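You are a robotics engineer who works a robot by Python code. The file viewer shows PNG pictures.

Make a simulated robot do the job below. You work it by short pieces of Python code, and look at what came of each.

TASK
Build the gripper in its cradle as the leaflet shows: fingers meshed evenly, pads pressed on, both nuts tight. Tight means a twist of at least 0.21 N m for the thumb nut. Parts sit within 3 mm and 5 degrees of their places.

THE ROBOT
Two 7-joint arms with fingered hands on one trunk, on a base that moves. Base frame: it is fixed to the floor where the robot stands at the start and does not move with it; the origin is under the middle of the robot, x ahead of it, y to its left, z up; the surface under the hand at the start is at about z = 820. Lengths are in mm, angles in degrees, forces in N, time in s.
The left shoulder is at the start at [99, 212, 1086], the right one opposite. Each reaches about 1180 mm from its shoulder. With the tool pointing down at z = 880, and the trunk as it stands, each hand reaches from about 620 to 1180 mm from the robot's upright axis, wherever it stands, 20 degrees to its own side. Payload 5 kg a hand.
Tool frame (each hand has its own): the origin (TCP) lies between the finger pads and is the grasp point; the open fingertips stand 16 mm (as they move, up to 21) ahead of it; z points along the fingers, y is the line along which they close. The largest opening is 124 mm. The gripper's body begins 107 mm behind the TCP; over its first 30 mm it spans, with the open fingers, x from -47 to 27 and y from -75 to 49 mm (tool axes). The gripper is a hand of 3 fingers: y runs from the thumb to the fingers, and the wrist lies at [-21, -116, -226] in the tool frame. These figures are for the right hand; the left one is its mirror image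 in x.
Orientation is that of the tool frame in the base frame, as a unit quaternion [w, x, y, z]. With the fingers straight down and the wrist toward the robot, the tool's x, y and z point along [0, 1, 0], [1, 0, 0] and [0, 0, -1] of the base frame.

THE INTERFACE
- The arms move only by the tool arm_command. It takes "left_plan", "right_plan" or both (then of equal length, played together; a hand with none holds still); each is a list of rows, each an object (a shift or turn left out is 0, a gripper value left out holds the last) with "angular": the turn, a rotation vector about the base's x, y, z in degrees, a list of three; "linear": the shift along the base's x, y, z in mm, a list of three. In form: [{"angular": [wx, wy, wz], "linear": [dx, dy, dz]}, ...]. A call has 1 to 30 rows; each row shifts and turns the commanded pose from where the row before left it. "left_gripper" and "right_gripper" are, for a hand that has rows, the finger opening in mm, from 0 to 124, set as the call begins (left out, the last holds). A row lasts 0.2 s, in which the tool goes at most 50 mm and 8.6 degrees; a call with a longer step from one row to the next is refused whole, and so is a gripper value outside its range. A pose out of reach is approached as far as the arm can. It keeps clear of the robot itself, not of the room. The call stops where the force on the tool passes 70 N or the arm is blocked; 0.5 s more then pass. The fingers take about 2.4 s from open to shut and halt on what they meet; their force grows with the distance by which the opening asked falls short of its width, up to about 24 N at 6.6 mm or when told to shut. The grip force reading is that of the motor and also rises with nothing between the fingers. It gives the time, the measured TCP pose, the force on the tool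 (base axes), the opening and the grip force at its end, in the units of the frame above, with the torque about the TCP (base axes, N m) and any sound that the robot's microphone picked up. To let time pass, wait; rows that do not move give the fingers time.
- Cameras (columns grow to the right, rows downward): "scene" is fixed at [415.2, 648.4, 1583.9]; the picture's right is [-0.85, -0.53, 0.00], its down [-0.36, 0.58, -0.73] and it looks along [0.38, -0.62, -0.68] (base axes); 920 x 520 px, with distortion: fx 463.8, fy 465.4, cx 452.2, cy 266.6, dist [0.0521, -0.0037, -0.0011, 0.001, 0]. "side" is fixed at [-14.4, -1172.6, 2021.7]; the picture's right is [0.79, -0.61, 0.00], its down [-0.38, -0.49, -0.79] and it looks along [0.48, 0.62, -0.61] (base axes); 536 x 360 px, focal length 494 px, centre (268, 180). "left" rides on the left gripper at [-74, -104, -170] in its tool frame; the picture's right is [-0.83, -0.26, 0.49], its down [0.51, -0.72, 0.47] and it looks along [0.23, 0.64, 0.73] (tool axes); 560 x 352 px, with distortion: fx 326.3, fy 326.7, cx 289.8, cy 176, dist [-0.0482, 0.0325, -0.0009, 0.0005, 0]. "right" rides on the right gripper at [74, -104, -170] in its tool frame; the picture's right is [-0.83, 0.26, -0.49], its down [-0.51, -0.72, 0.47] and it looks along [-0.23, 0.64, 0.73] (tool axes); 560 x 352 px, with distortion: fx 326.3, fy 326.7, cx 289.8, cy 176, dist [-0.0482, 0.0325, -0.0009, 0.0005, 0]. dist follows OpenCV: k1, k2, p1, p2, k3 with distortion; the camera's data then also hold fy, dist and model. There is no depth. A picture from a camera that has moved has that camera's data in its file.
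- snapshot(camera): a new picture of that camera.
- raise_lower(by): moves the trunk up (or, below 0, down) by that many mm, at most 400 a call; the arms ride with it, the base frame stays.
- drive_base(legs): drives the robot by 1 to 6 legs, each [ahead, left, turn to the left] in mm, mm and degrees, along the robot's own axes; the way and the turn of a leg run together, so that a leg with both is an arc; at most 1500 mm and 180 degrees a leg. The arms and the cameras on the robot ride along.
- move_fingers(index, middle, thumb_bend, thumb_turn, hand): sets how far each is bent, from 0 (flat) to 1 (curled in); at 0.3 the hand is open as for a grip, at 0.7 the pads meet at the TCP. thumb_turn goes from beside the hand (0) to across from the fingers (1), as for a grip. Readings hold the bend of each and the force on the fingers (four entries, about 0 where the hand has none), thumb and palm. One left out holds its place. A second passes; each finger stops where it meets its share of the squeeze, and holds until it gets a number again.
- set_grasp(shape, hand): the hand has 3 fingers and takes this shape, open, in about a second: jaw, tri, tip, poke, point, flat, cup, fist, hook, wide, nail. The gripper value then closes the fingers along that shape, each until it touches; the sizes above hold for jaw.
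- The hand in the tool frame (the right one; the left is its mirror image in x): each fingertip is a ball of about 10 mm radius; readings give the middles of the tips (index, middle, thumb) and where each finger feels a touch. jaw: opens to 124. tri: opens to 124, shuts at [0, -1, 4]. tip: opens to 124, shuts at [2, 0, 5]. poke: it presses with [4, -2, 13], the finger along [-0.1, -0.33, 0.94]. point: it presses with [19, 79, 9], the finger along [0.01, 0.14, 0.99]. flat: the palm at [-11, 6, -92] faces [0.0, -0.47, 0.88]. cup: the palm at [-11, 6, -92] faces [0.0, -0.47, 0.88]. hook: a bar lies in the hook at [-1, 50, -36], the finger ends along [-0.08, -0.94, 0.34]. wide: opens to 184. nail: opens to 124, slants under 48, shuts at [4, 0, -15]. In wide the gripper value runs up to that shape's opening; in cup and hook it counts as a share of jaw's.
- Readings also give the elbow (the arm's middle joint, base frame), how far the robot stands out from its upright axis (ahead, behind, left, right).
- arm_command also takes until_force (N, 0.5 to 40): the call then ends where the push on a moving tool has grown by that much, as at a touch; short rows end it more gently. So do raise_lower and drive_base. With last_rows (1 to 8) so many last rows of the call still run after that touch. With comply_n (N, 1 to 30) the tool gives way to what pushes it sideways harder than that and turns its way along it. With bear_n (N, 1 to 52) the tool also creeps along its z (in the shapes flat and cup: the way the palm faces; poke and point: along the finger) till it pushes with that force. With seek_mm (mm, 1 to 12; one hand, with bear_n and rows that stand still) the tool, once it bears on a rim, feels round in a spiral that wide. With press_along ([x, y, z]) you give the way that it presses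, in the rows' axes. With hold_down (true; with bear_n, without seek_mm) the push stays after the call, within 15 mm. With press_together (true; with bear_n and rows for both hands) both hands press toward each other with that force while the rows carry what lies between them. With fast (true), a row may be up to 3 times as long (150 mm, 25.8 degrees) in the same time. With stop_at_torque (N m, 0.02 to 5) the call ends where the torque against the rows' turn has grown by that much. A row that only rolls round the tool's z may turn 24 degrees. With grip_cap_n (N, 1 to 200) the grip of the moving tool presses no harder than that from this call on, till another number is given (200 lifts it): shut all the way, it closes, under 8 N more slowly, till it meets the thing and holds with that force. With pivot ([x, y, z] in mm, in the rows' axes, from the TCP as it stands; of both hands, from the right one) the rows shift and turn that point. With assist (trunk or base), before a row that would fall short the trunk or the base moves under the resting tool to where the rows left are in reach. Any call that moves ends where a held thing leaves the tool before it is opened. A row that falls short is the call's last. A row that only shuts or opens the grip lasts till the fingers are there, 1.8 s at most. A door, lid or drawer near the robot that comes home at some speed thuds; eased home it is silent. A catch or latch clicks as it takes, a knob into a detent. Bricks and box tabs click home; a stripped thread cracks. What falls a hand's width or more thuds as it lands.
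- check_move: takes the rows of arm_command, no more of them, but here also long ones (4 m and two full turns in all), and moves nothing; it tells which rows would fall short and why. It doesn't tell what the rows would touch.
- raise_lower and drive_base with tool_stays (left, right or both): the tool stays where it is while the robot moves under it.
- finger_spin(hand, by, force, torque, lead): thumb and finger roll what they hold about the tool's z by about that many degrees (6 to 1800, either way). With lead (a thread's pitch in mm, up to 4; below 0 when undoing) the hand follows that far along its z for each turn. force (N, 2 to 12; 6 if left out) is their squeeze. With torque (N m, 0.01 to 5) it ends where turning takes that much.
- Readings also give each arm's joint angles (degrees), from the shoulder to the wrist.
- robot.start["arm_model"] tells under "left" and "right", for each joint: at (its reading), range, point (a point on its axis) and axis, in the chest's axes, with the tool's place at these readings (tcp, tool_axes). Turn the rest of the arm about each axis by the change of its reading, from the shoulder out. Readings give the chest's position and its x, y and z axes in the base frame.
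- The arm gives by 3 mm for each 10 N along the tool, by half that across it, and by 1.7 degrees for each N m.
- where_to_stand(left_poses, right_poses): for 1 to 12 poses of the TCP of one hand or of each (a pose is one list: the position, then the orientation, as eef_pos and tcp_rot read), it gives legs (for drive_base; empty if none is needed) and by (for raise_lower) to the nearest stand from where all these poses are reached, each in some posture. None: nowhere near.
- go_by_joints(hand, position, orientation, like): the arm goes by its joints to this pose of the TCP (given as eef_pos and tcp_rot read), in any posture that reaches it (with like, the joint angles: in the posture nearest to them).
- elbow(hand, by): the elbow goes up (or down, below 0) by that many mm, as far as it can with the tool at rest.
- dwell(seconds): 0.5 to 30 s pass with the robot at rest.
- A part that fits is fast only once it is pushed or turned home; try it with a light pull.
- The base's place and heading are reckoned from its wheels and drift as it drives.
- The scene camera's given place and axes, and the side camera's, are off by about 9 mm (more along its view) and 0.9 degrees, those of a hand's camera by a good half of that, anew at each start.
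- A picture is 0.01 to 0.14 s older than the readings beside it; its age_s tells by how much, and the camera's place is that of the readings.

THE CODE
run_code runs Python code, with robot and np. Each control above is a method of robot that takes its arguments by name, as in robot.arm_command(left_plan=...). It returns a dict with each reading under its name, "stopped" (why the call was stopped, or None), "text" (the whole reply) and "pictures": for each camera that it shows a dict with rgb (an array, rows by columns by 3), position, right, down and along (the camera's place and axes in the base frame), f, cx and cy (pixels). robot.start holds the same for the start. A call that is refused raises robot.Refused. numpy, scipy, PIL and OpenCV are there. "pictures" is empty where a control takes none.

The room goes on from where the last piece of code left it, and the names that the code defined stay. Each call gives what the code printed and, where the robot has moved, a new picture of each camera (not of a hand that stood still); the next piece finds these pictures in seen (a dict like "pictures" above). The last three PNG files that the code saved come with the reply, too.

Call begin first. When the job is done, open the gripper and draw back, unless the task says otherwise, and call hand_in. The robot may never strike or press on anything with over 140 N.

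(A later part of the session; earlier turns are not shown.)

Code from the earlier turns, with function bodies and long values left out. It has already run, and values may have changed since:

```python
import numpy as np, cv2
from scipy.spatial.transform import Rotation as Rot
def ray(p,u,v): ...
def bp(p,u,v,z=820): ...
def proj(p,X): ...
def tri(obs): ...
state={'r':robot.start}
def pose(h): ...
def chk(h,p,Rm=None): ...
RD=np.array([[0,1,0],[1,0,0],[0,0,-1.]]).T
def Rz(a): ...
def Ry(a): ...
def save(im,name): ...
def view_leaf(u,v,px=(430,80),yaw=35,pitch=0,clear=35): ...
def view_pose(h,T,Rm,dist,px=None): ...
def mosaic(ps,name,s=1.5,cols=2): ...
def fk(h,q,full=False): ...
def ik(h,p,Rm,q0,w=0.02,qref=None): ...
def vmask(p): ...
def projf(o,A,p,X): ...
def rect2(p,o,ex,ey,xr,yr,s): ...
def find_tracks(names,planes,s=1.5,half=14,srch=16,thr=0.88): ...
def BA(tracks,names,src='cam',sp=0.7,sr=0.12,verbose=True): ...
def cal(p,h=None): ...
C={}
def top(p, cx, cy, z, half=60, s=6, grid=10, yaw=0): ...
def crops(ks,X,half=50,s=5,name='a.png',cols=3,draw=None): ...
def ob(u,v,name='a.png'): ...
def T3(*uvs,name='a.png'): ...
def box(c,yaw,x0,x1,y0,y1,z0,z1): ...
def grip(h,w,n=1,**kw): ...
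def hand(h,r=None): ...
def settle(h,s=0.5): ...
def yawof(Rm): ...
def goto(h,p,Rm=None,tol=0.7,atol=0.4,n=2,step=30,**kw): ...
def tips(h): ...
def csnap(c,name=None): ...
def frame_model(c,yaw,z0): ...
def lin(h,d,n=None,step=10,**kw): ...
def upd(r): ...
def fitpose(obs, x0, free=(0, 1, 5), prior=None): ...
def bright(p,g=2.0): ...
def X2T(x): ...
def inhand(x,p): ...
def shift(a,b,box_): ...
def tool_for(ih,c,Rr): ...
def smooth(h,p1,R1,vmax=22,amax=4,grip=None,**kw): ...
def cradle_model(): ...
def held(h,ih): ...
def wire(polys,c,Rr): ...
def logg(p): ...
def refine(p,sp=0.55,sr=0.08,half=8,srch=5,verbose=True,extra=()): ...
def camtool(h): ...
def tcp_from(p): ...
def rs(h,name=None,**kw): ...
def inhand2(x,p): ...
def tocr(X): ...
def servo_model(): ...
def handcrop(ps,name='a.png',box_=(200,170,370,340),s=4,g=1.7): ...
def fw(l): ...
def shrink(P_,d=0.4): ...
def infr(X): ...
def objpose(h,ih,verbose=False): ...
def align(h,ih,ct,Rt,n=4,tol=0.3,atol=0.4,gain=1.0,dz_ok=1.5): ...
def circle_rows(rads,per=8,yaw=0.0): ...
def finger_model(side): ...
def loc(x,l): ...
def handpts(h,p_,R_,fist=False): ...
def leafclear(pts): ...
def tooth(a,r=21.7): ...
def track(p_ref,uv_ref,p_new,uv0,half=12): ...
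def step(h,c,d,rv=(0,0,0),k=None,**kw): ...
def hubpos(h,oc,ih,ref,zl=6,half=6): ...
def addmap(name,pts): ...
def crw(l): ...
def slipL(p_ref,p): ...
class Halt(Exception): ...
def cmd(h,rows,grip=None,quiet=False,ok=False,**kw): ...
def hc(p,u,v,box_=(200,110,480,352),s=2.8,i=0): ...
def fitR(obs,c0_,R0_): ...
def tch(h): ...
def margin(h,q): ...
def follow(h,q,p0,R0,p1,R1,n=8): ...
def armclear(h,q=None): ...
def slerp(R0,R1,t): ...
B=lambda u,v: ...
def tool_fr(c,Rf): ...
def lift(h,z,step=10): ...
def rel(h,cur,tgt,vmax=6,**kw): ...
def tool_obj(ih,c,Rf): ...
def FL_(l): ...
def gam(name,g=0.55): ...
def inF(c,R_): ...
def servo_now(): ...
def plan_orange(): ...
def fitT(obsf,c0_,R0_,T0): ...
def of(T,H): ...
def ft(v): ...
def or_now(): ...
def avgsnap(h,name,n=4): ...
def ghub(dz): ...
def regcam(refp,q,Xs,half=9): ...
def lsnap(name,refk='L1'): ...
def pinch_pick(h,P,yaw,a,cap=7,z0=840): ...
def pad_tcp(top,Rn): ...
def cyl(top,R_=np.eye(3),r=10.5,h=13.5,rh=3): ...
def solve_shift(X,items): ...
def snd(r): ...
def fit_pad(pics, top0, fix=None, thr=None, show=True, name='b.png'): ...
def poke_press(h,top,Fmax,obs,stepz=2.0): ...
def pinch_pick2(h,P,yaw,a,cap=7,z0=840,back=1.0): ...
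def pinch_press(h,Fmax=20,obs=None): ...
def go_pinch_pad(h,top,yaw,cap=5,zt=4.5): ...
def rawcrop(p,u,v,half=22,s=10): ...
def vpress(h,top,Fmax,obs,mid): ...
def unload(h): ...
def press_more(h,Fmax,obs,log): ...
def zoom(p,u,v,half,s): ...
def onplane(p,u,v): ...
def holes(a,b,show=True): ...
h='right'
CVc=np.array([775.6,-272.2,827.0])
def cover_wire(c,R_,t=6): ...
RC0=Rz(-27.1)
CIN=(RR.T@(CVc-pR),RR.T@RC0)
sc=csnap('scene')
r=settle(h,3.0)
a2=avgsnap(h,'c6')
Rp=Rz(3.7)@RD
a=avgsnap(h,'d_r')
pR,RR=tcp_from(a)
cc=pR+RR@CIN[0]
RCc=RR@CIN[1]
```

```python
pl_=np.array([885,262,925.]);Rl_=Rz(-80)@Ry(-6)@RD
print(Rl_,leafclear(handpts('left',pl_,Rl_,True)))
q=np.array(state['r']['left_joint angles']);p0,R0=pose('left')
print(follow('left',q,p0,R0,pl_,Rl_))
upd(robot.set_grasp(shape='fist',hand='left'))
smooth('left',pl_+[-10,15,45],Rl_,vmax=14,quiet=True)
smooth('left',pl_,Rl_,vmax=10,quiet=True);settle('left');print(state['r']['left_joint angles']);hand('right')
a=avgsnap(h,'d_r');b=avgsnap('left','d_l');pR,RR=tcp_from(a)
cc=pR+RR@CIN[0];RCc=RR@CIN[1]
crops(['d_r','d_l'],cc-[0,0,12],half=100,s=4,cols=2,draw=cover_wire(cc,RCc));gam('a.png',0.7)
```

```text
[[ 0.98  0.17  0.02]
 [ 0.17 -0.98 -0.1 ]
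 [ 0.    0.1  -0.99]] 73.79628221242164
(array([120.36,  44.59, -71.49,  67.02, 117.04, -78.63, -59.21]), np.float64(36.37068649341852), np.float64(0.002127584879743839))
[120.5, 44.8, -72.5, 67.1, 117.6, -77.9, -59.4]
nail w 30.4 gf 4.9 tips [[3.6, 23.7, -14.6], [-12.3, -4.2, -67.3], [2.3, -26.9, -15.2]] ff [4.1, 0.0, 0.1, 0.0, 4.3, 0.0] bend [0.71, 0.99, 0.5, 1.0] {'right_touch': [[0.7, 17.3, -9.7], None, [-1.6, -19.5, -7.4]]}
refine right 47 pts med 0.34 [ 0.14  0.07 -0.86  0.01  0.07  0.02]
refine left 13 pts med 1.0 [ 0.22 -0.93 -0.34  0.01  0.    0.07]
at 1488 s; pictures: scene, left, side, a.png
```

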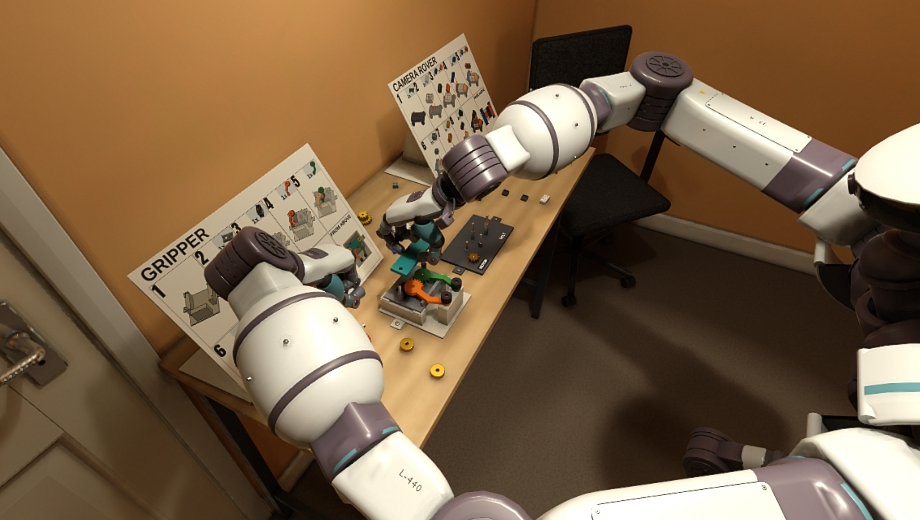

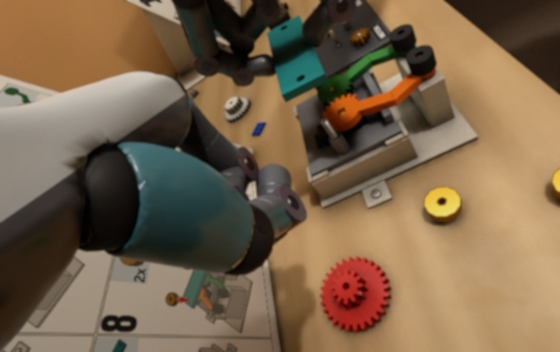

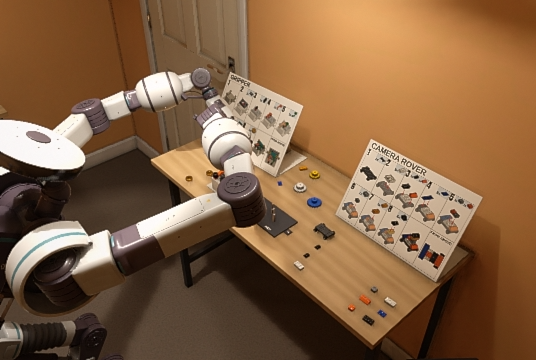

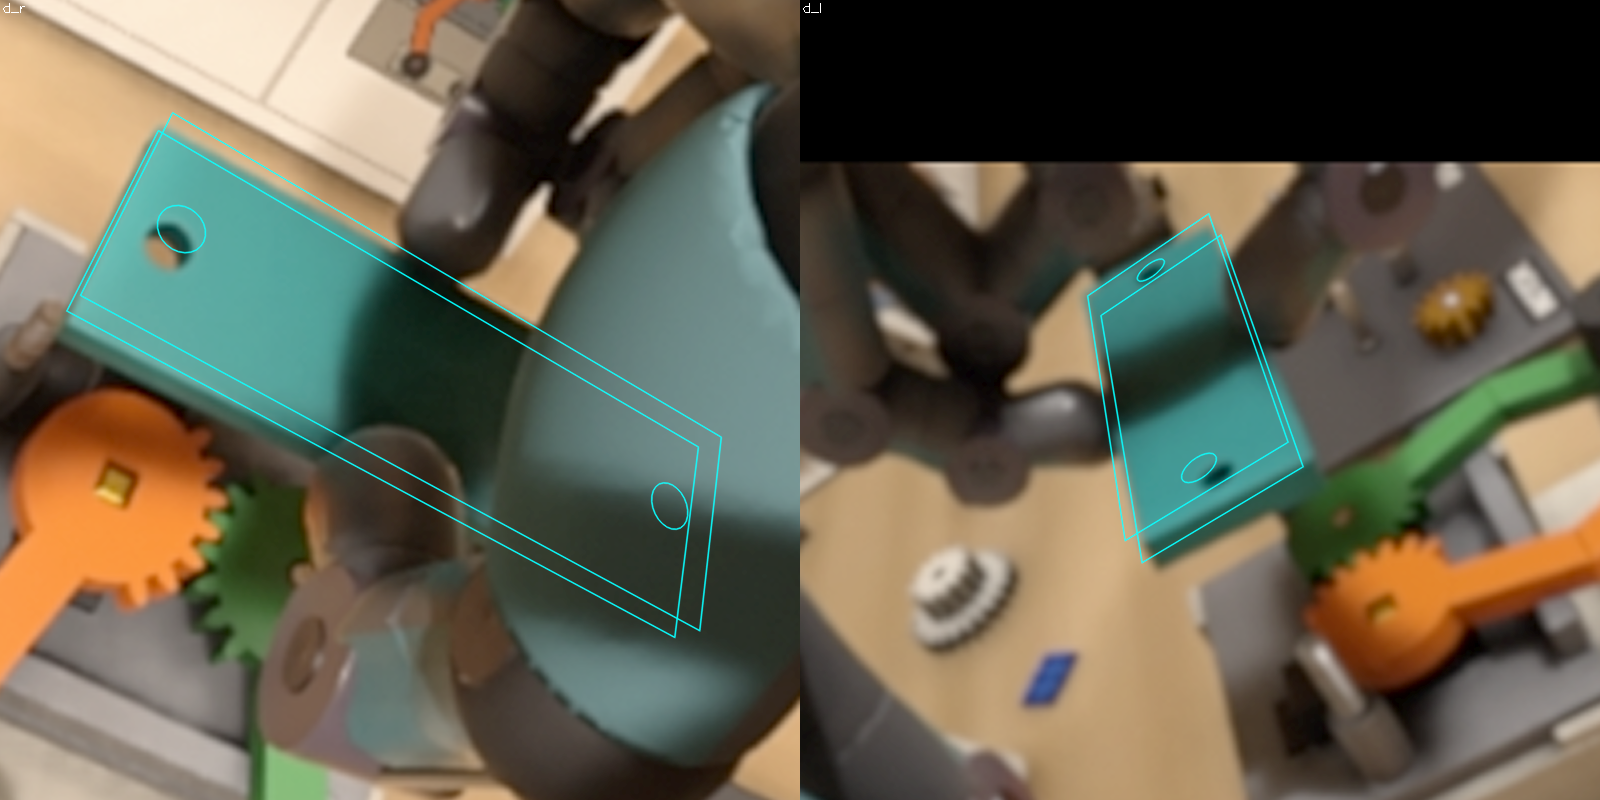

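```python
crops(['d_r'],cc+RCc@[-28,0,0],half=60,s=8,cols=1);gam('a.png',0.6)
crops(['d_l'],cc+RCc@[-5,0,-5],half=55,s=9,cols=1,name='b.png');gam('b.png',0.6)
```

```text
at 1488 s; pictures: a.png, b.png
```

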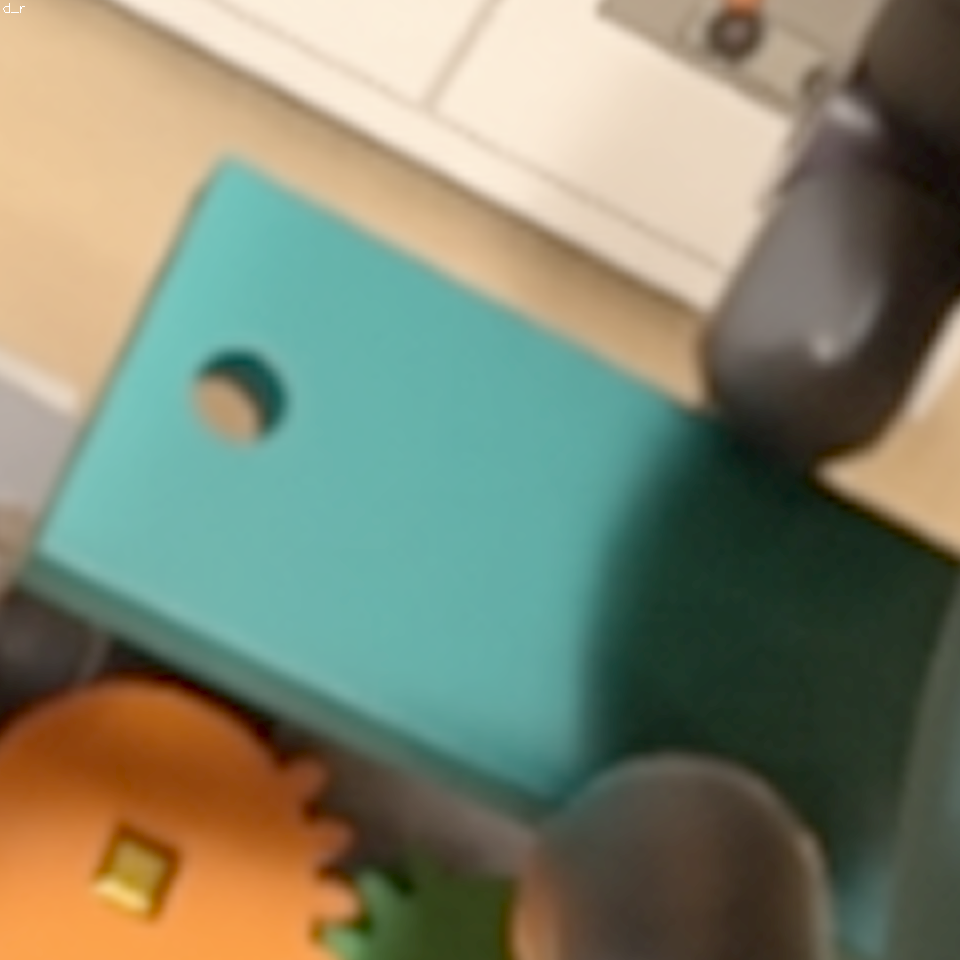

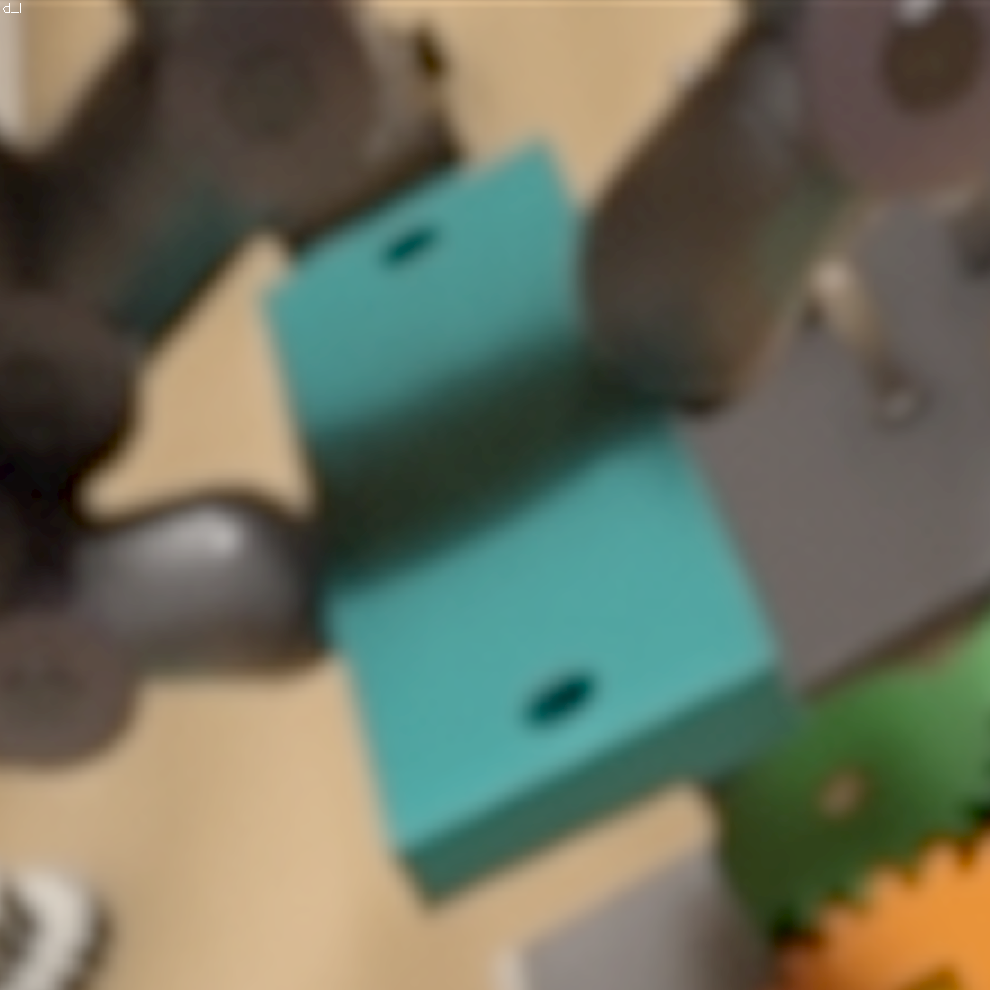

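```python
obs=[((-47,0,0),ob(240,396)),((-56,17.7,0),ob(226,150)),((-56,-17.7,0),ob(35,548)),
 ((-47,0,0),B(562,701)),((47,0,0),B(411,246)),((-56,17.7,0),B(397,850)),((-56,-17.7,0),B(778,660)),((56,17.7,0),B(263,298)),((56,-17.7,0),B(543,135)),((-56,17.7,-6),B(430,910))]
c1,R1=fitR(obs,cc,RCc)
print(Rot.from_matrix(R1@Rz(3.7-90).T).as_rotvec(degrees=True))
for l,(p,u,v) in obs: print(l,(proj(p,c1+R1@np.array(l,float))[0]-[u,v]).round(2))
CIN=(RR.T@(c1-pR),RR.T@R1);print(CIN[0])
def studwire():
    o=[];an=np.linspace(0,2*np.pi,17)
    for y in (47,-47):
        o.append([FL_([7.3,y,26.5]),FL_([7.3,y,49])])
        o.append([FL_([7.3+6*np.cos(t),y+6*np.sin(t),26.5]) for t in an])
        o.append([FL_([7.3+2.5*np.cos(t),y+2.5*np.sin(t),49]) for t in an])
    o+=[[FL_([-5.7,20,27.5])],[FL_([-5.7,-19.8,27])],[FL_([-83.3,21.4,40.6])],[FL_([-83.3,-22,40.6])]]
    return o
crops(['d_r','d_l'],cc-[10,0,25],half=100,s=4,cols=2,draw=cover_wire(c1,R1)+studwire());gam('a.png',0.7)
```

```text
fit [838.54 102.67 947.44] drot [-1.07 -5.23  1.57] rms 0.51
[-0.61 -5.09  1.33]
(-47, 0, 0) [-0.3   0.46]
(-56, 17.7, 0) [-0.73  1.11]
(-56, -17.7, 0) [-0.34  0.14]
(-47, 0, 0) [-0.29  0.03]
(47, 0, 0) [0.07 0.4 ]
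(-56, 17.7, 0) [-0.78  0.47]
(-56, -17.7, 0) [-0.73 -0.29]
(56, 17.7, 0) [-0.35 -0.17]
(56, -17.7, 0) [ 0.22 -0.14]
(-56, 17.7, -6) [-0.91 -0.48]
[-1.57 -0.98 -9.53]
at 1488 s; pictures: a.png
```

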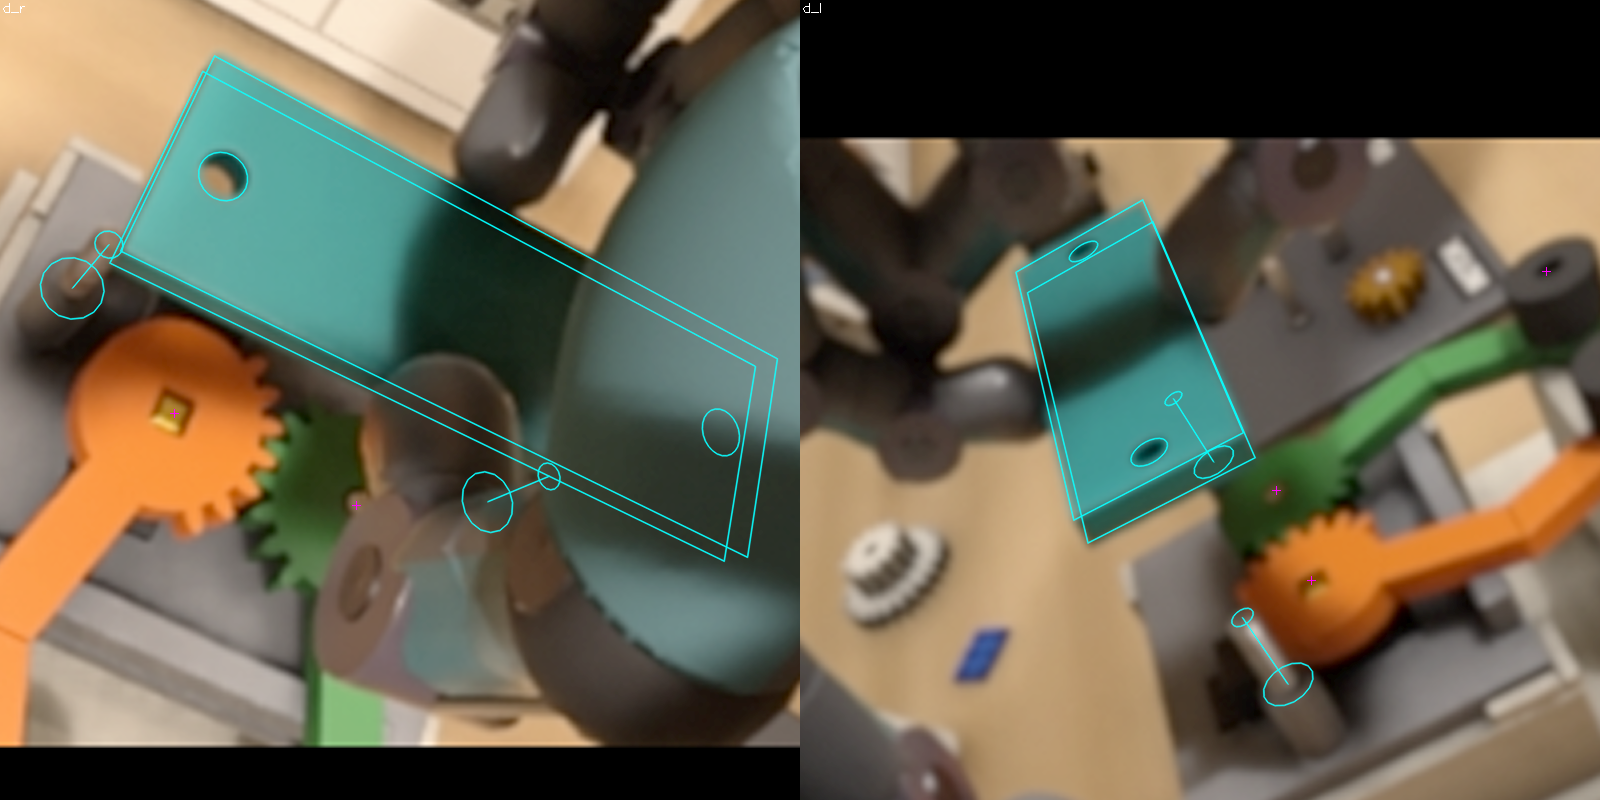

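```python
RT=Rz(3.55-90)
cT=FL_([7.3,-0.2,32.7])
def cover_to(c,R_,a,**kw):
    pR,RR=tcp_from(a);Rn=R_@CIN[1].T;pn=np.array(c)-Rn@CIN[0]
    return rel('right',(pR,RR),(pn,Rn),**kw)
cover_to(cT+[28,2,52],RT,a,vmax=5);hand(h)
a=avgsnap(h,'d_r');b=avgsnap('left','d_l');pR,RR=tcp_from(a)
cc=pR+RR@CIN[0];RCc=RR@CIN[1];print(cc-cT,Rot.from_matrix(RCc@RT.T).as_rotvec(degrees=True))
crops(['d_r'],cc+[-18,25,-15],half=70,s=7,cols=1);gam('a.png',0.6)
crops(['d_l'],cc+[-15,0,-20],half=62,s=8,cols=1,name='b.png');gam('b.png',0.6)
```

```text
nail w 30.4 gf 4.8 tips [[3.6, 23.7, -14.6], [-12.3, -4.2, -67.3], [2.3, -26.9, -15.2]] ff [4.1, 0.0, 0.0, 0.0, 4.3, 0.0] bend [0.71, 0.99, 0.5, 1.0] {'right_touch': [[1.5, 17.0, -10.0], None, [-1.4, -19.7, -6.9]]}
refine right 57 pts med 0.34 [ 0.59 -0.21 -0.45  0.05 -0.02 -0.01]
refine left 11 pts med 1.24 [ 0.2  -0.93 -0.36 -0.03 -0.03  0.01]
[27.59  2.63 52.33] [-0.24 -0.4  -0.17]
at 1490 s; pictures: scene, right, side, a.png, b.png
```

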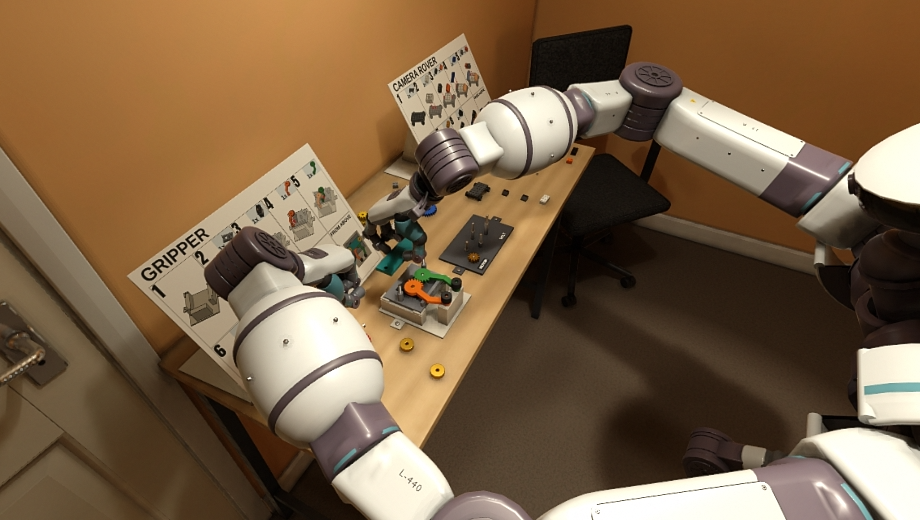

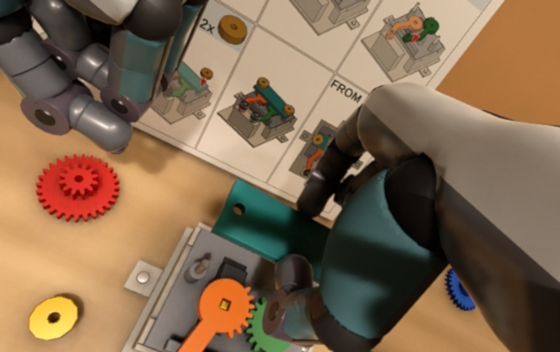

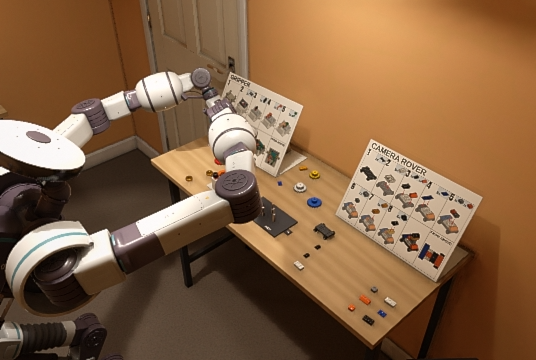

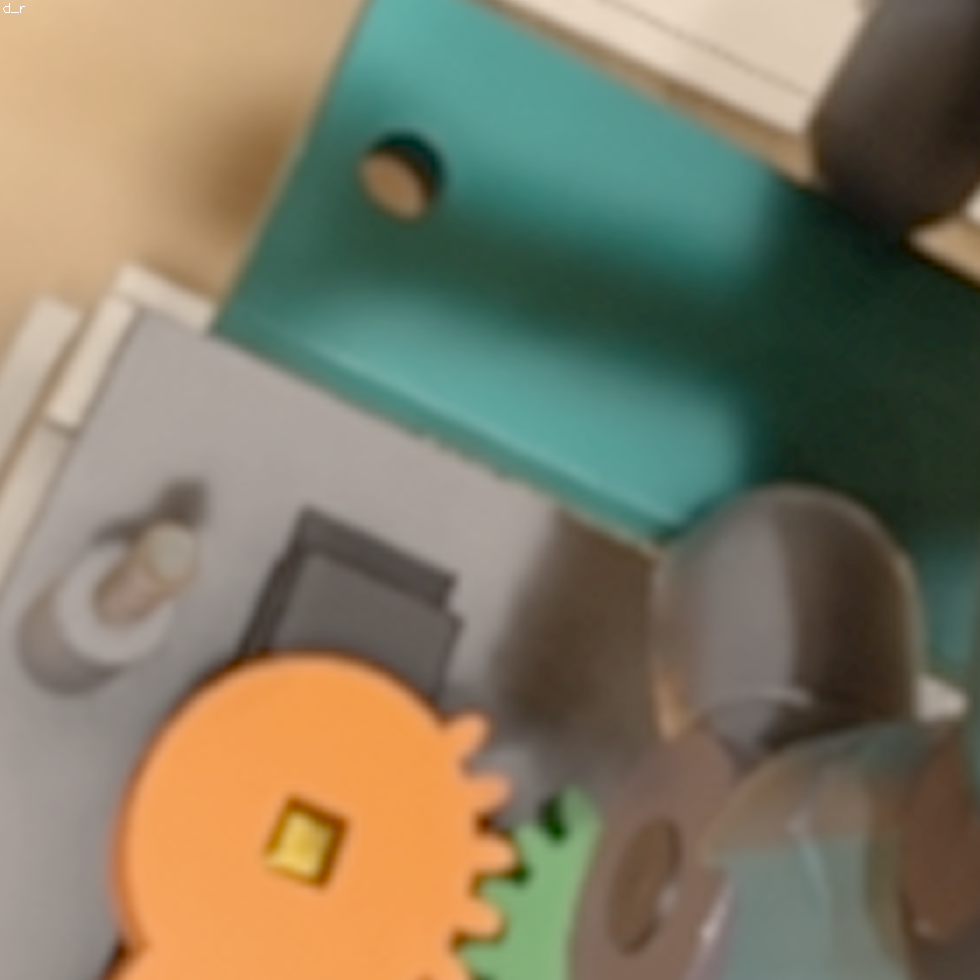

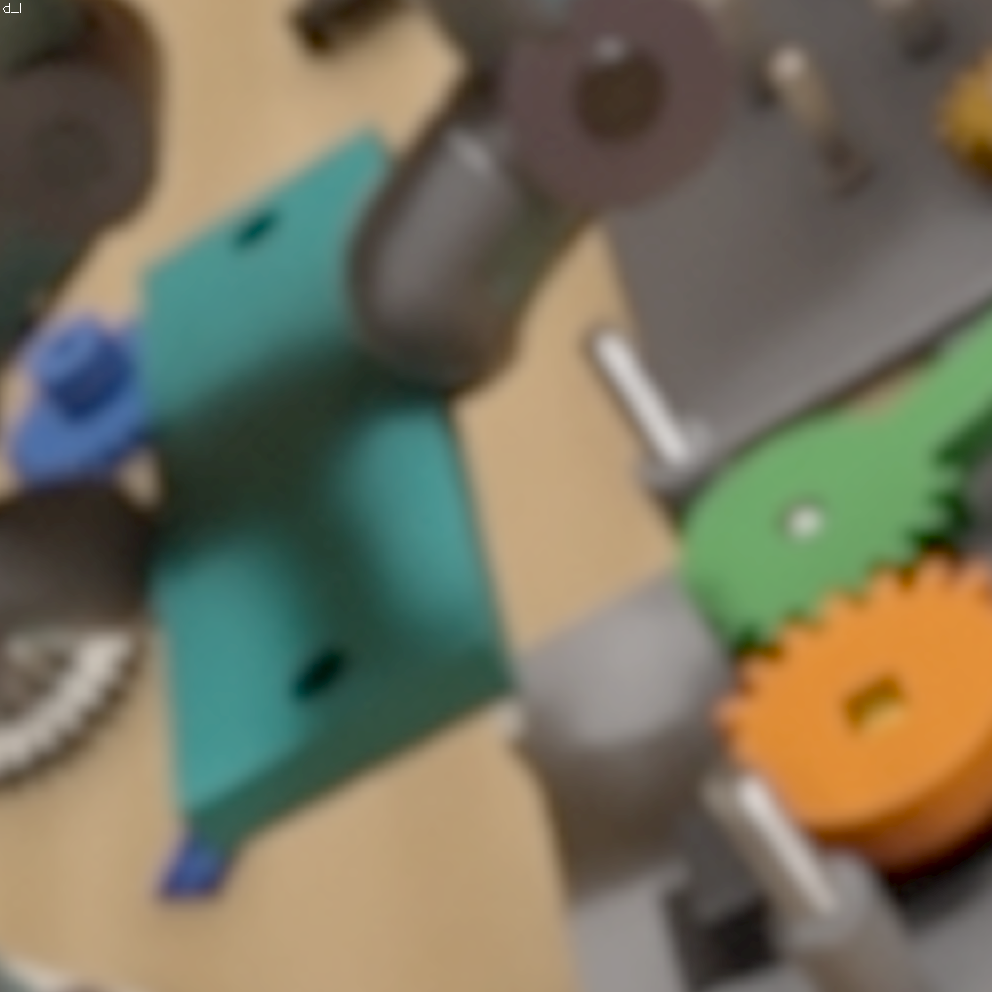

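```python
SL,e=tri([ob(172,548),B(732,782)]);print('studL',SL,infr(SL),e)
SLb,e=tri([ob(113,602),B(812,908)]);print('baseL',SLb,infr(SLb),e)
def on_ray_at(o,P,dist):
    p,u,v=o;r_=ray(p,u,v);o_=np.array(p['position'])
    ts=np.linspace(200,450,5001);X=o_+ts[:,None]*r_
    err=np.abs(np.linalg.norm(X-P,axis=1)-dist)+np.abs(X[:,2]-P[2]);i=np.argmin(err);return X[i]
SR=bp(*B(603,338),SL[2]);print('studR',SR,infr(SR),np.linalg.norm(SR-SL),on_ray_at(B(603,338),SL,94))
SRb=bp(*B(678,462),SLb[2]);print('baseR',SRb,infr(SRb),np.linalg.norm(SRb-SLb))
HL,e=tri([ob(402,174),B(319,676)]);print('holeL',HL,HL-(cc+RCc@[-47,0,0]),e)
HR=on_ray_at(B(256,229),HL,94);print('holeR',HR,HR-(cc+RCc@[47,0,0]),bp(*B(256,229),HL[2]))
print('yaw studs',np.degrees(np.arctan2(*(SL-SR)[1::-1]))-90,np.degrees(np.arctan2(*(SLb-SRb)[1::-1]))-90,'holes',np.degrees(np.arctan2(*(HL-HR)[1::-1]))-90)
```

```text
studL [836.88 156.46 905.09] [ 8.16 47.53 48.59] [0.5, 0.5]
baseL [836.61 156.59 884.14] [ 7.9  47.68 27.64] [0.3, 0.3]
studR [841.01  63.   905.09] [  6.26 -46.    48.59] 93.54701533244105 [841.1   62.55 904.84]
baseR [841.17  64.2  884.14] [  6.49 -44.82  27.64] 92.51095578216932
holeL [863.8  158.55 941.71] [-0.11  0.23  0.39] [0.1, 0.1]
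holeR [869.52  64.71 942.75] [0.06 0.23 0.99] [870.2   62.34 941.71]
yaw studs 2.5324799087136114 2.8295924679987934 holes 3.4853152776110505
at 1490 s; pictures: none, as the robot has not moved
```

```python
RT=Rz(3.0-90)
sL=np.array([836.5,156.3,889.5]);cT=sL+RT@[47,0,0]
cover_to(cT+[0,0,42],RT,a,vmax=5)
a=rs(h)
cover_to(cT+[0,0,27],RT,a,vmax=4,until_force=1.2);hand(h)
a=avgsnap(h,'d_r');b=avgsnap('left','d_l');pR,RR=tcp_from(a)
cc=pR+RR@CIN[0];RCc=RR@CIN[1];print(cc-cT,Rot.from_matrix(RCc@RT.T).as_rotvec(degrees=True))
def sw():
    o=[];an=np.linspace(0,2*np.pi,17)
    for P in (sL,sL+RT@[94,0,0]):
        o.append([[P[0],P[1],883.5],[P[0],P[1],905.3]]);o.append([[P[0]+3*np.cos(t),P[1]+3*np.sin(t),905.3] for t in an])
    return o
crops(['d_r'],cc+[-8,30,-8],half=60,s=8,cols=1,draw=cover_wire(cc,RCc)+sw());gam('a.png',0.6)
crops(['d_l'],cc+[-5,0,-10],half=60,s=8,cols=1,name='b.png',draw=cover_wire(cc,RCc)+sw());gam('b.png',0.6)
```

```text
refine right 43 pts med 0.38 [ 0.77  0.05 -0.68 -0.01 -0.01  0.06]
nail w 30.4 gf 4.7 tips [[3.6, 23.7, -14.6], [-12.3, -4.2, -67.3], [2.3, -26.9, -15.2]] ff [4.1, 0.0, 0.0, 0.0, 4.1, 0.1] bend [0.71, 0.99, 0.5, 1.0] {'right_touch': [[0.6, 16.2, -9.8], None, [-1.8, -19.3, -5.9]]}
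refine right 41 pts med 0.43 [-0.15 -0.29  0.23  0.01 -0.03 -0.04]
refine left 13 pts med 0.85 [ 0.25 -0.92 -0.39 -0.01 -0.01  0.06]
[ 0.44  0.4  26.66] [-0.01  0.21  0.04]
at 1494 s; pictures: scene, right, side, a.png, b.png
```

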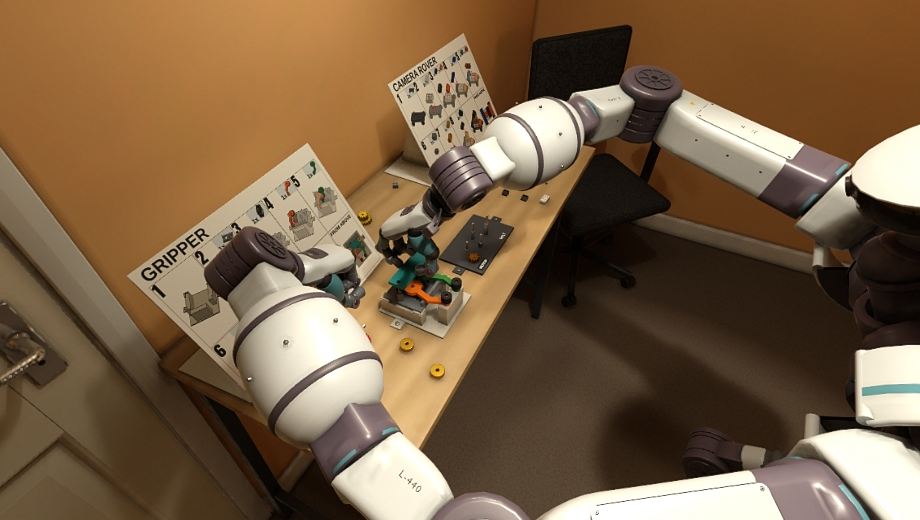

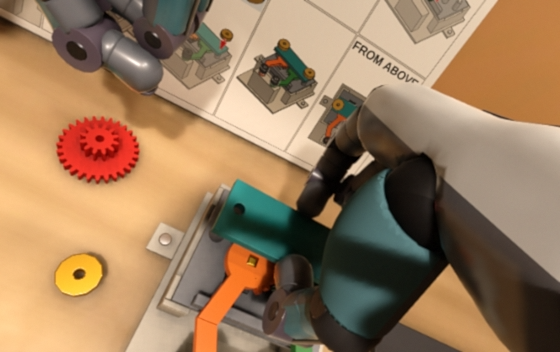

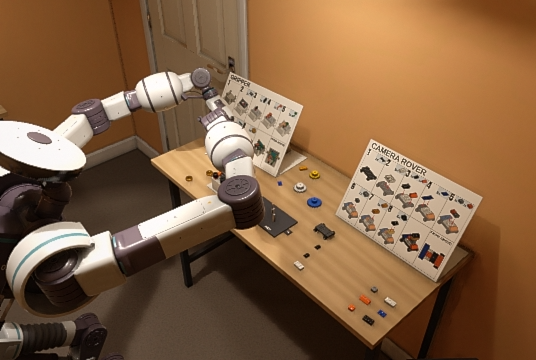

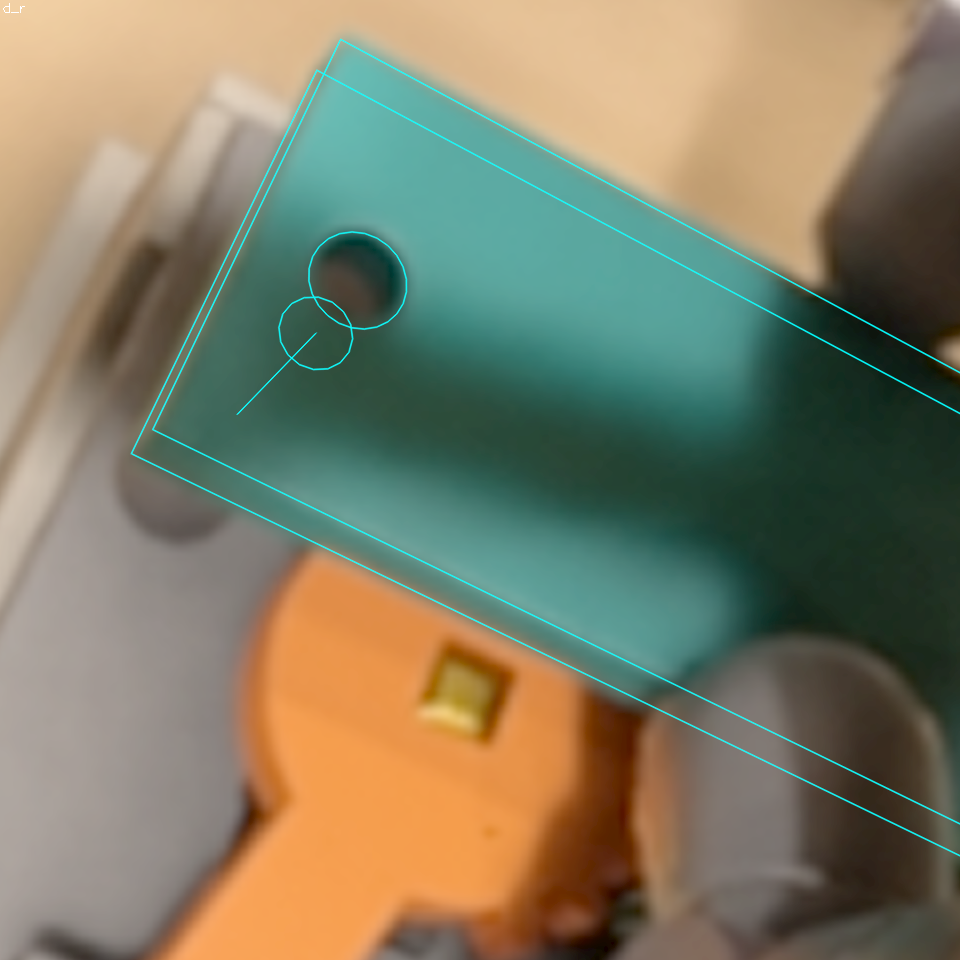

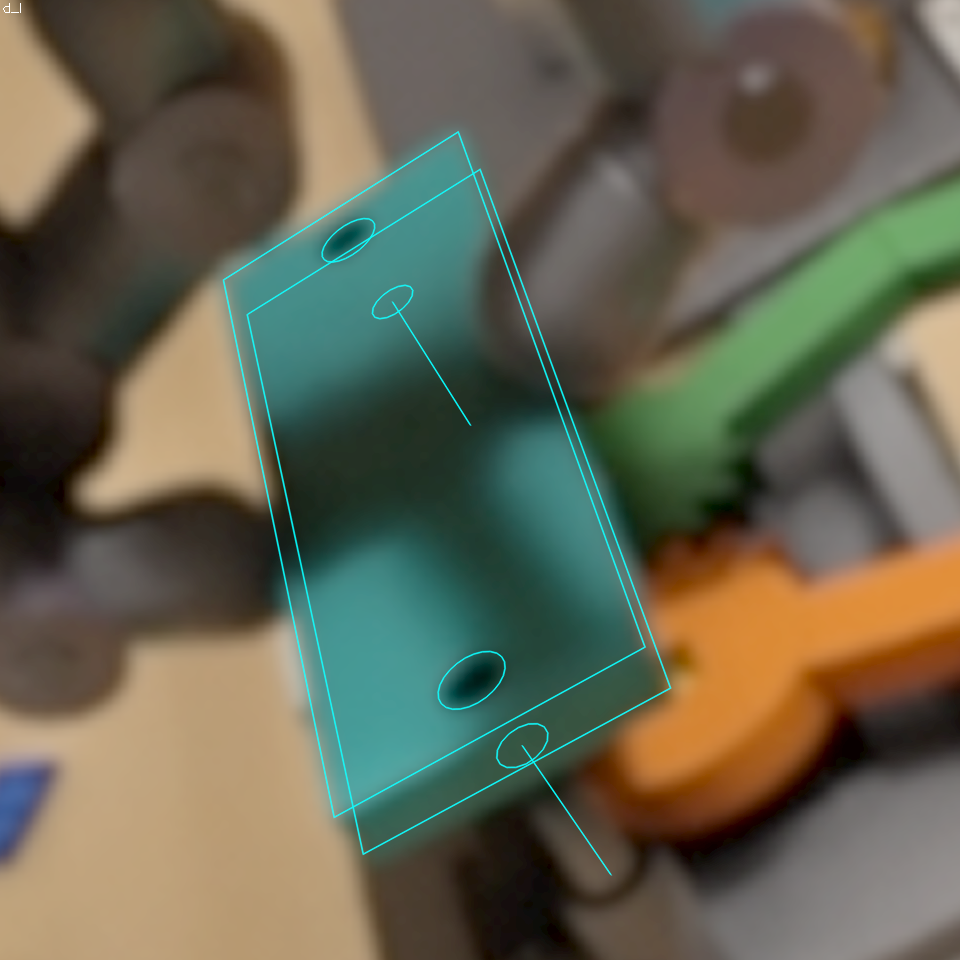

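```python
lin(h,[0,0,-2.5],n=2,quiet=True)
for i in range(9):
    lin(h,[0,0,-1.3],n=1,quiet=True,ok=True);r=settle(h);F=np.array(r['right_mean force'])
    a=rs(h);pR,RR=tcp_from(a);cc=pR+RR@CIN[0];RCc=RR@CIN[1]
    u,cq=track(C['d_r'],np.array([237.,184]),a,np.array([237.,184]),half=6)
    print(cc-cT,F,r['right_ft_torque'],r['right_finger forces'][0],u-[237,184])
    if F[2]>0.7 or np.hypot(F[0],F[1])>1.2 or np.linalg.norm(u-[237,184])>1.5: break
a=avgsnap(h,'e_r');b=avgsnap('left','e_l')
crops(['e_r'],cc+[-8,30,-8],half=60,s=8,cols=1,draw=cover_wire(cc,RCc)[:2]);gam('a.png',0.6)
crops(['e_l'],cc+[-5,0,-10],half=60,s=8,cols=1,name='b.png',draw=cover_wire(cc,RCc)[:2]);gam('b.png',0.6)
```

```text
refine right 39 pts med 0.35 [ 0.25 -0.37 -0.18  0.03 -0.   -0.01]
[-0.4   0.18 23.12] [-0.09  0.   -0.36] [-0.02, 0.01, -0.03] 4.2 [ 0.17 -0.06]
refine right 40 pts med 0.44 [ 0.4   0.56 -0.58  0.08  0.02  0.07]
[-0.36 -0.1  21.76] [ 0.45  0.18 -0.33] [0.01, 0.0, 0.0] 4.1 [ 0.25 -0.11]
refine right 37 pts med 0.46 [ 0.76 -0.48 -0.8  -0.02  0.01  0.03]
[-0.51  0.27 20.93] [-0.3  -0.12 -0.61] [-0.01, -0.04, -0.01] 4.1 [ 0.38 -0.17]
refine right 33 pts med 0.4 [ 0.43 -0.21 -0.09  0.02 -0.03 -0.  ]
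[-0.43  0.11 19.63] [-0.15  0.09 -0.4 ] [-0.01, -0.03, -0.02] 4.1 [ 0.35 -0.26]
refine right 36 pts med 0.46 [ 0.88  0.88 -1.13  0.13  0.03  0.09]
[ 0.01  0.15 18.29] [-0.06  0.12 -0.5 ] [0.01, 0.0, 0.0] 4.0 [ 0.46 -0.26]
refine right 31 pts med 0.44 [-0.14 -0.06  0.14 -0.05 -0.02  0.06]
[ 0.43  0.23 16.56] [-0.11  0.07 -0.47] [0.02, 0.02, 0.02] 4.2 [ 0.39 -0.33]
refine right 30 pts med 0.51 [ 0.09 -0.22 -0.31 -0.02  0.    0.01]
[ 0.31  0.07 15.39] [-0.18  0.28 -0.4 ] [0.0, -0.03, 0.0] 4.2 [ 0.26 -0.33]
refine right 30 pts med 0.67 [ 0.09 -0.39 -0.56 -0.03  0.03  0.  ]
[ 0.32  0.2  14.15] [ 0.07  0.12 -0.35] [0.02, 0.01, 0.01] 4.2 [ 0.12 -0.43]
refine right 30 pts med 0.57 [ 0.19 -0.13 -0.29 -0.05 -0.01  0.04]
[ 0.45  0.16 12.25] [ 0.05  0.03 -0.49] [0.02, 0.02, -0.02] 4.2 [ 0.13 -0.54]
refine right 30 pts med 0.57 [ 0.2  -0.13 -0.3  -0.05 -0.    0.04]
refine left 11 pts med 0.99 [ 0.19 -0.9  -0.35 -0.03 -0.02  0.05]
at 1504 s; pictures: scene, right, side, a.png, b.png
```

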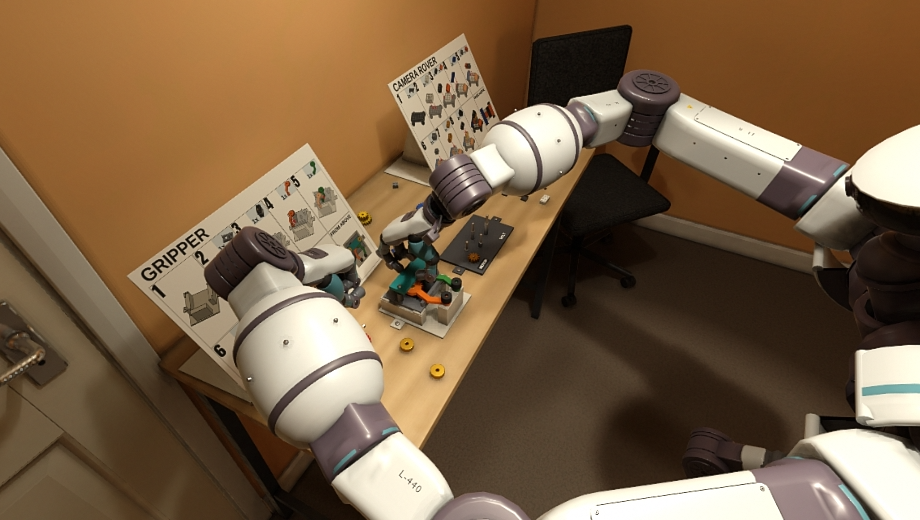

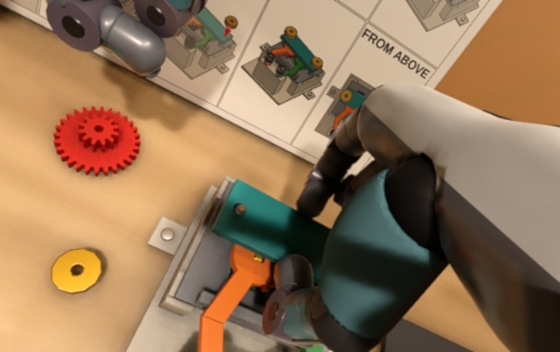

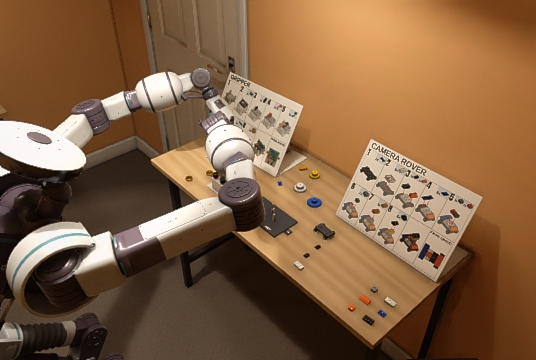

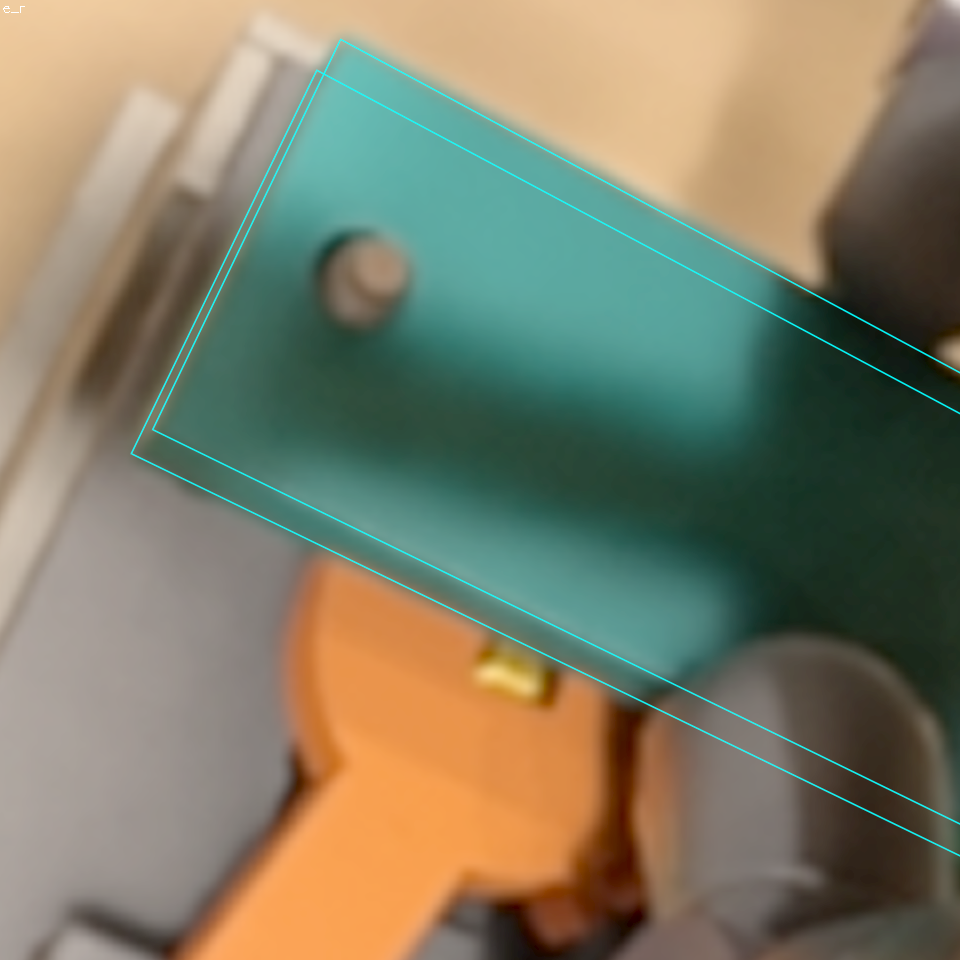

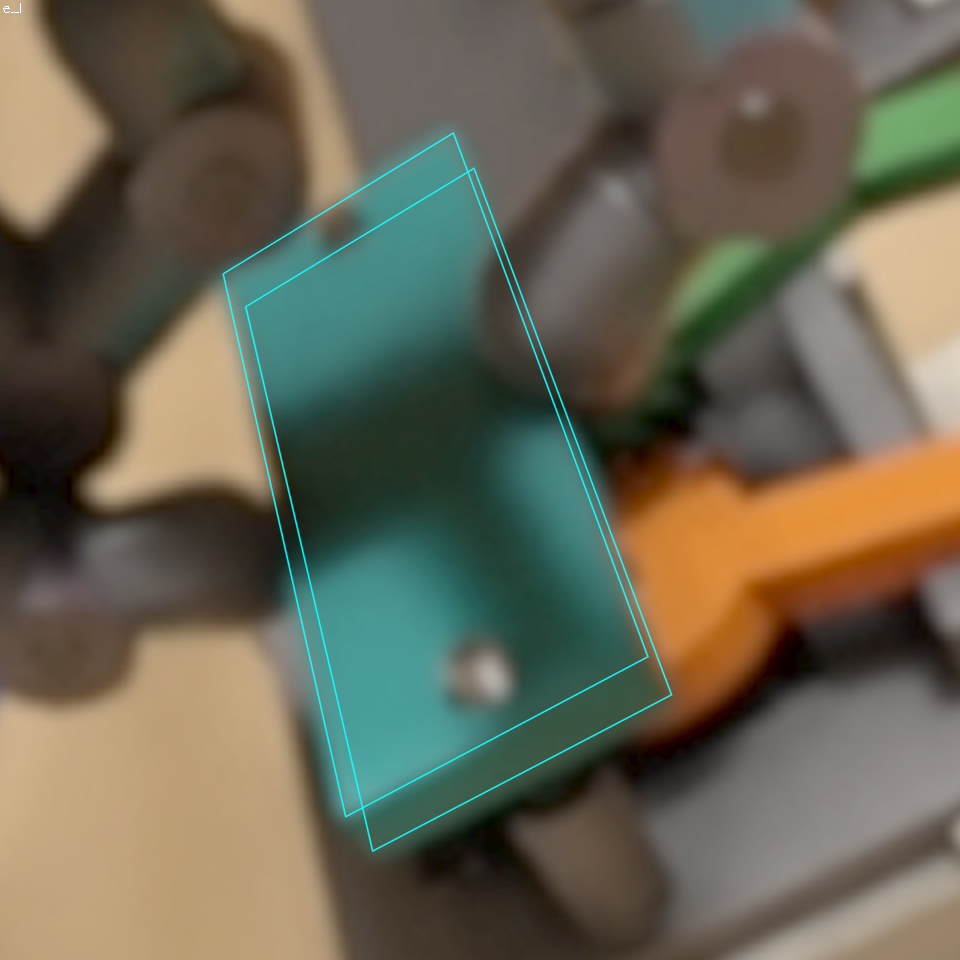

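```python
lin(h,[0,-0.2,-5],n=4,quiet=True,until_force=1.2,ok=True)
for i in range(9):
    lin(h,[0,0,-1.1],n=1,quiet=True,ok=True);r=settle(h);F=np.array(r['right_mean force'])
    a=rs(h);pR,RR=tcp_from(a);cc=pR+RR@CIN[0];RCc=RR@CIN[1]
    u,cq=track(C['d_r'],np.array([237.,184]),a,np.array([237.,184]),half=6)
    print(cc-cT,F,r['right_finger forces'][0],u-[237,184],tch(h))
    if F[2]>0.5 or np.hypot(F[0],F[1])>1.2 or np.linalg.norm(u-[237,184])>2: break
a=avgsnap(h,'e_r');b=avgsnap('left','e_l')
crops(['e_r','e_l'],cc+[-15,5,-8],half=90,s=4,cols=2);gam('a.png',0.6)
```

```text
refine right 24 pts med 0.77 [ 0.28 -0.28 -0.32 -0.06 -0.    0.02]
[ 0.79 -0.72  6.83] [-0.46 -0.11 -0.4 ] 4.2 [-0.57  0.14] [[1.4, 16.6, -8.8], None, [-2.4, -19.3, -6.9]]
refine right 26 pts med 0.75 [ 0.11  0.27 -0.28 -0.06  0.02  0.1 ]
[ 0.79 -0.56  5.53] [-0.11 -0.13 -0.56] 4.2 [-1.7   1.55] [[1.7, 16.9, -8.8], None, [-1.7, -19.1, -7.3]]
refine right 26 pts med 0.72 [ 0.12  0.27 -0.3  -0.05  0.01  0.1 ]
refine left 11 pts med 0.97 [ 0.2  -0.89 -0.35 -0.03 -0.02  0.04]
at 1507 s; pictures: scene, right, side, a.png
```

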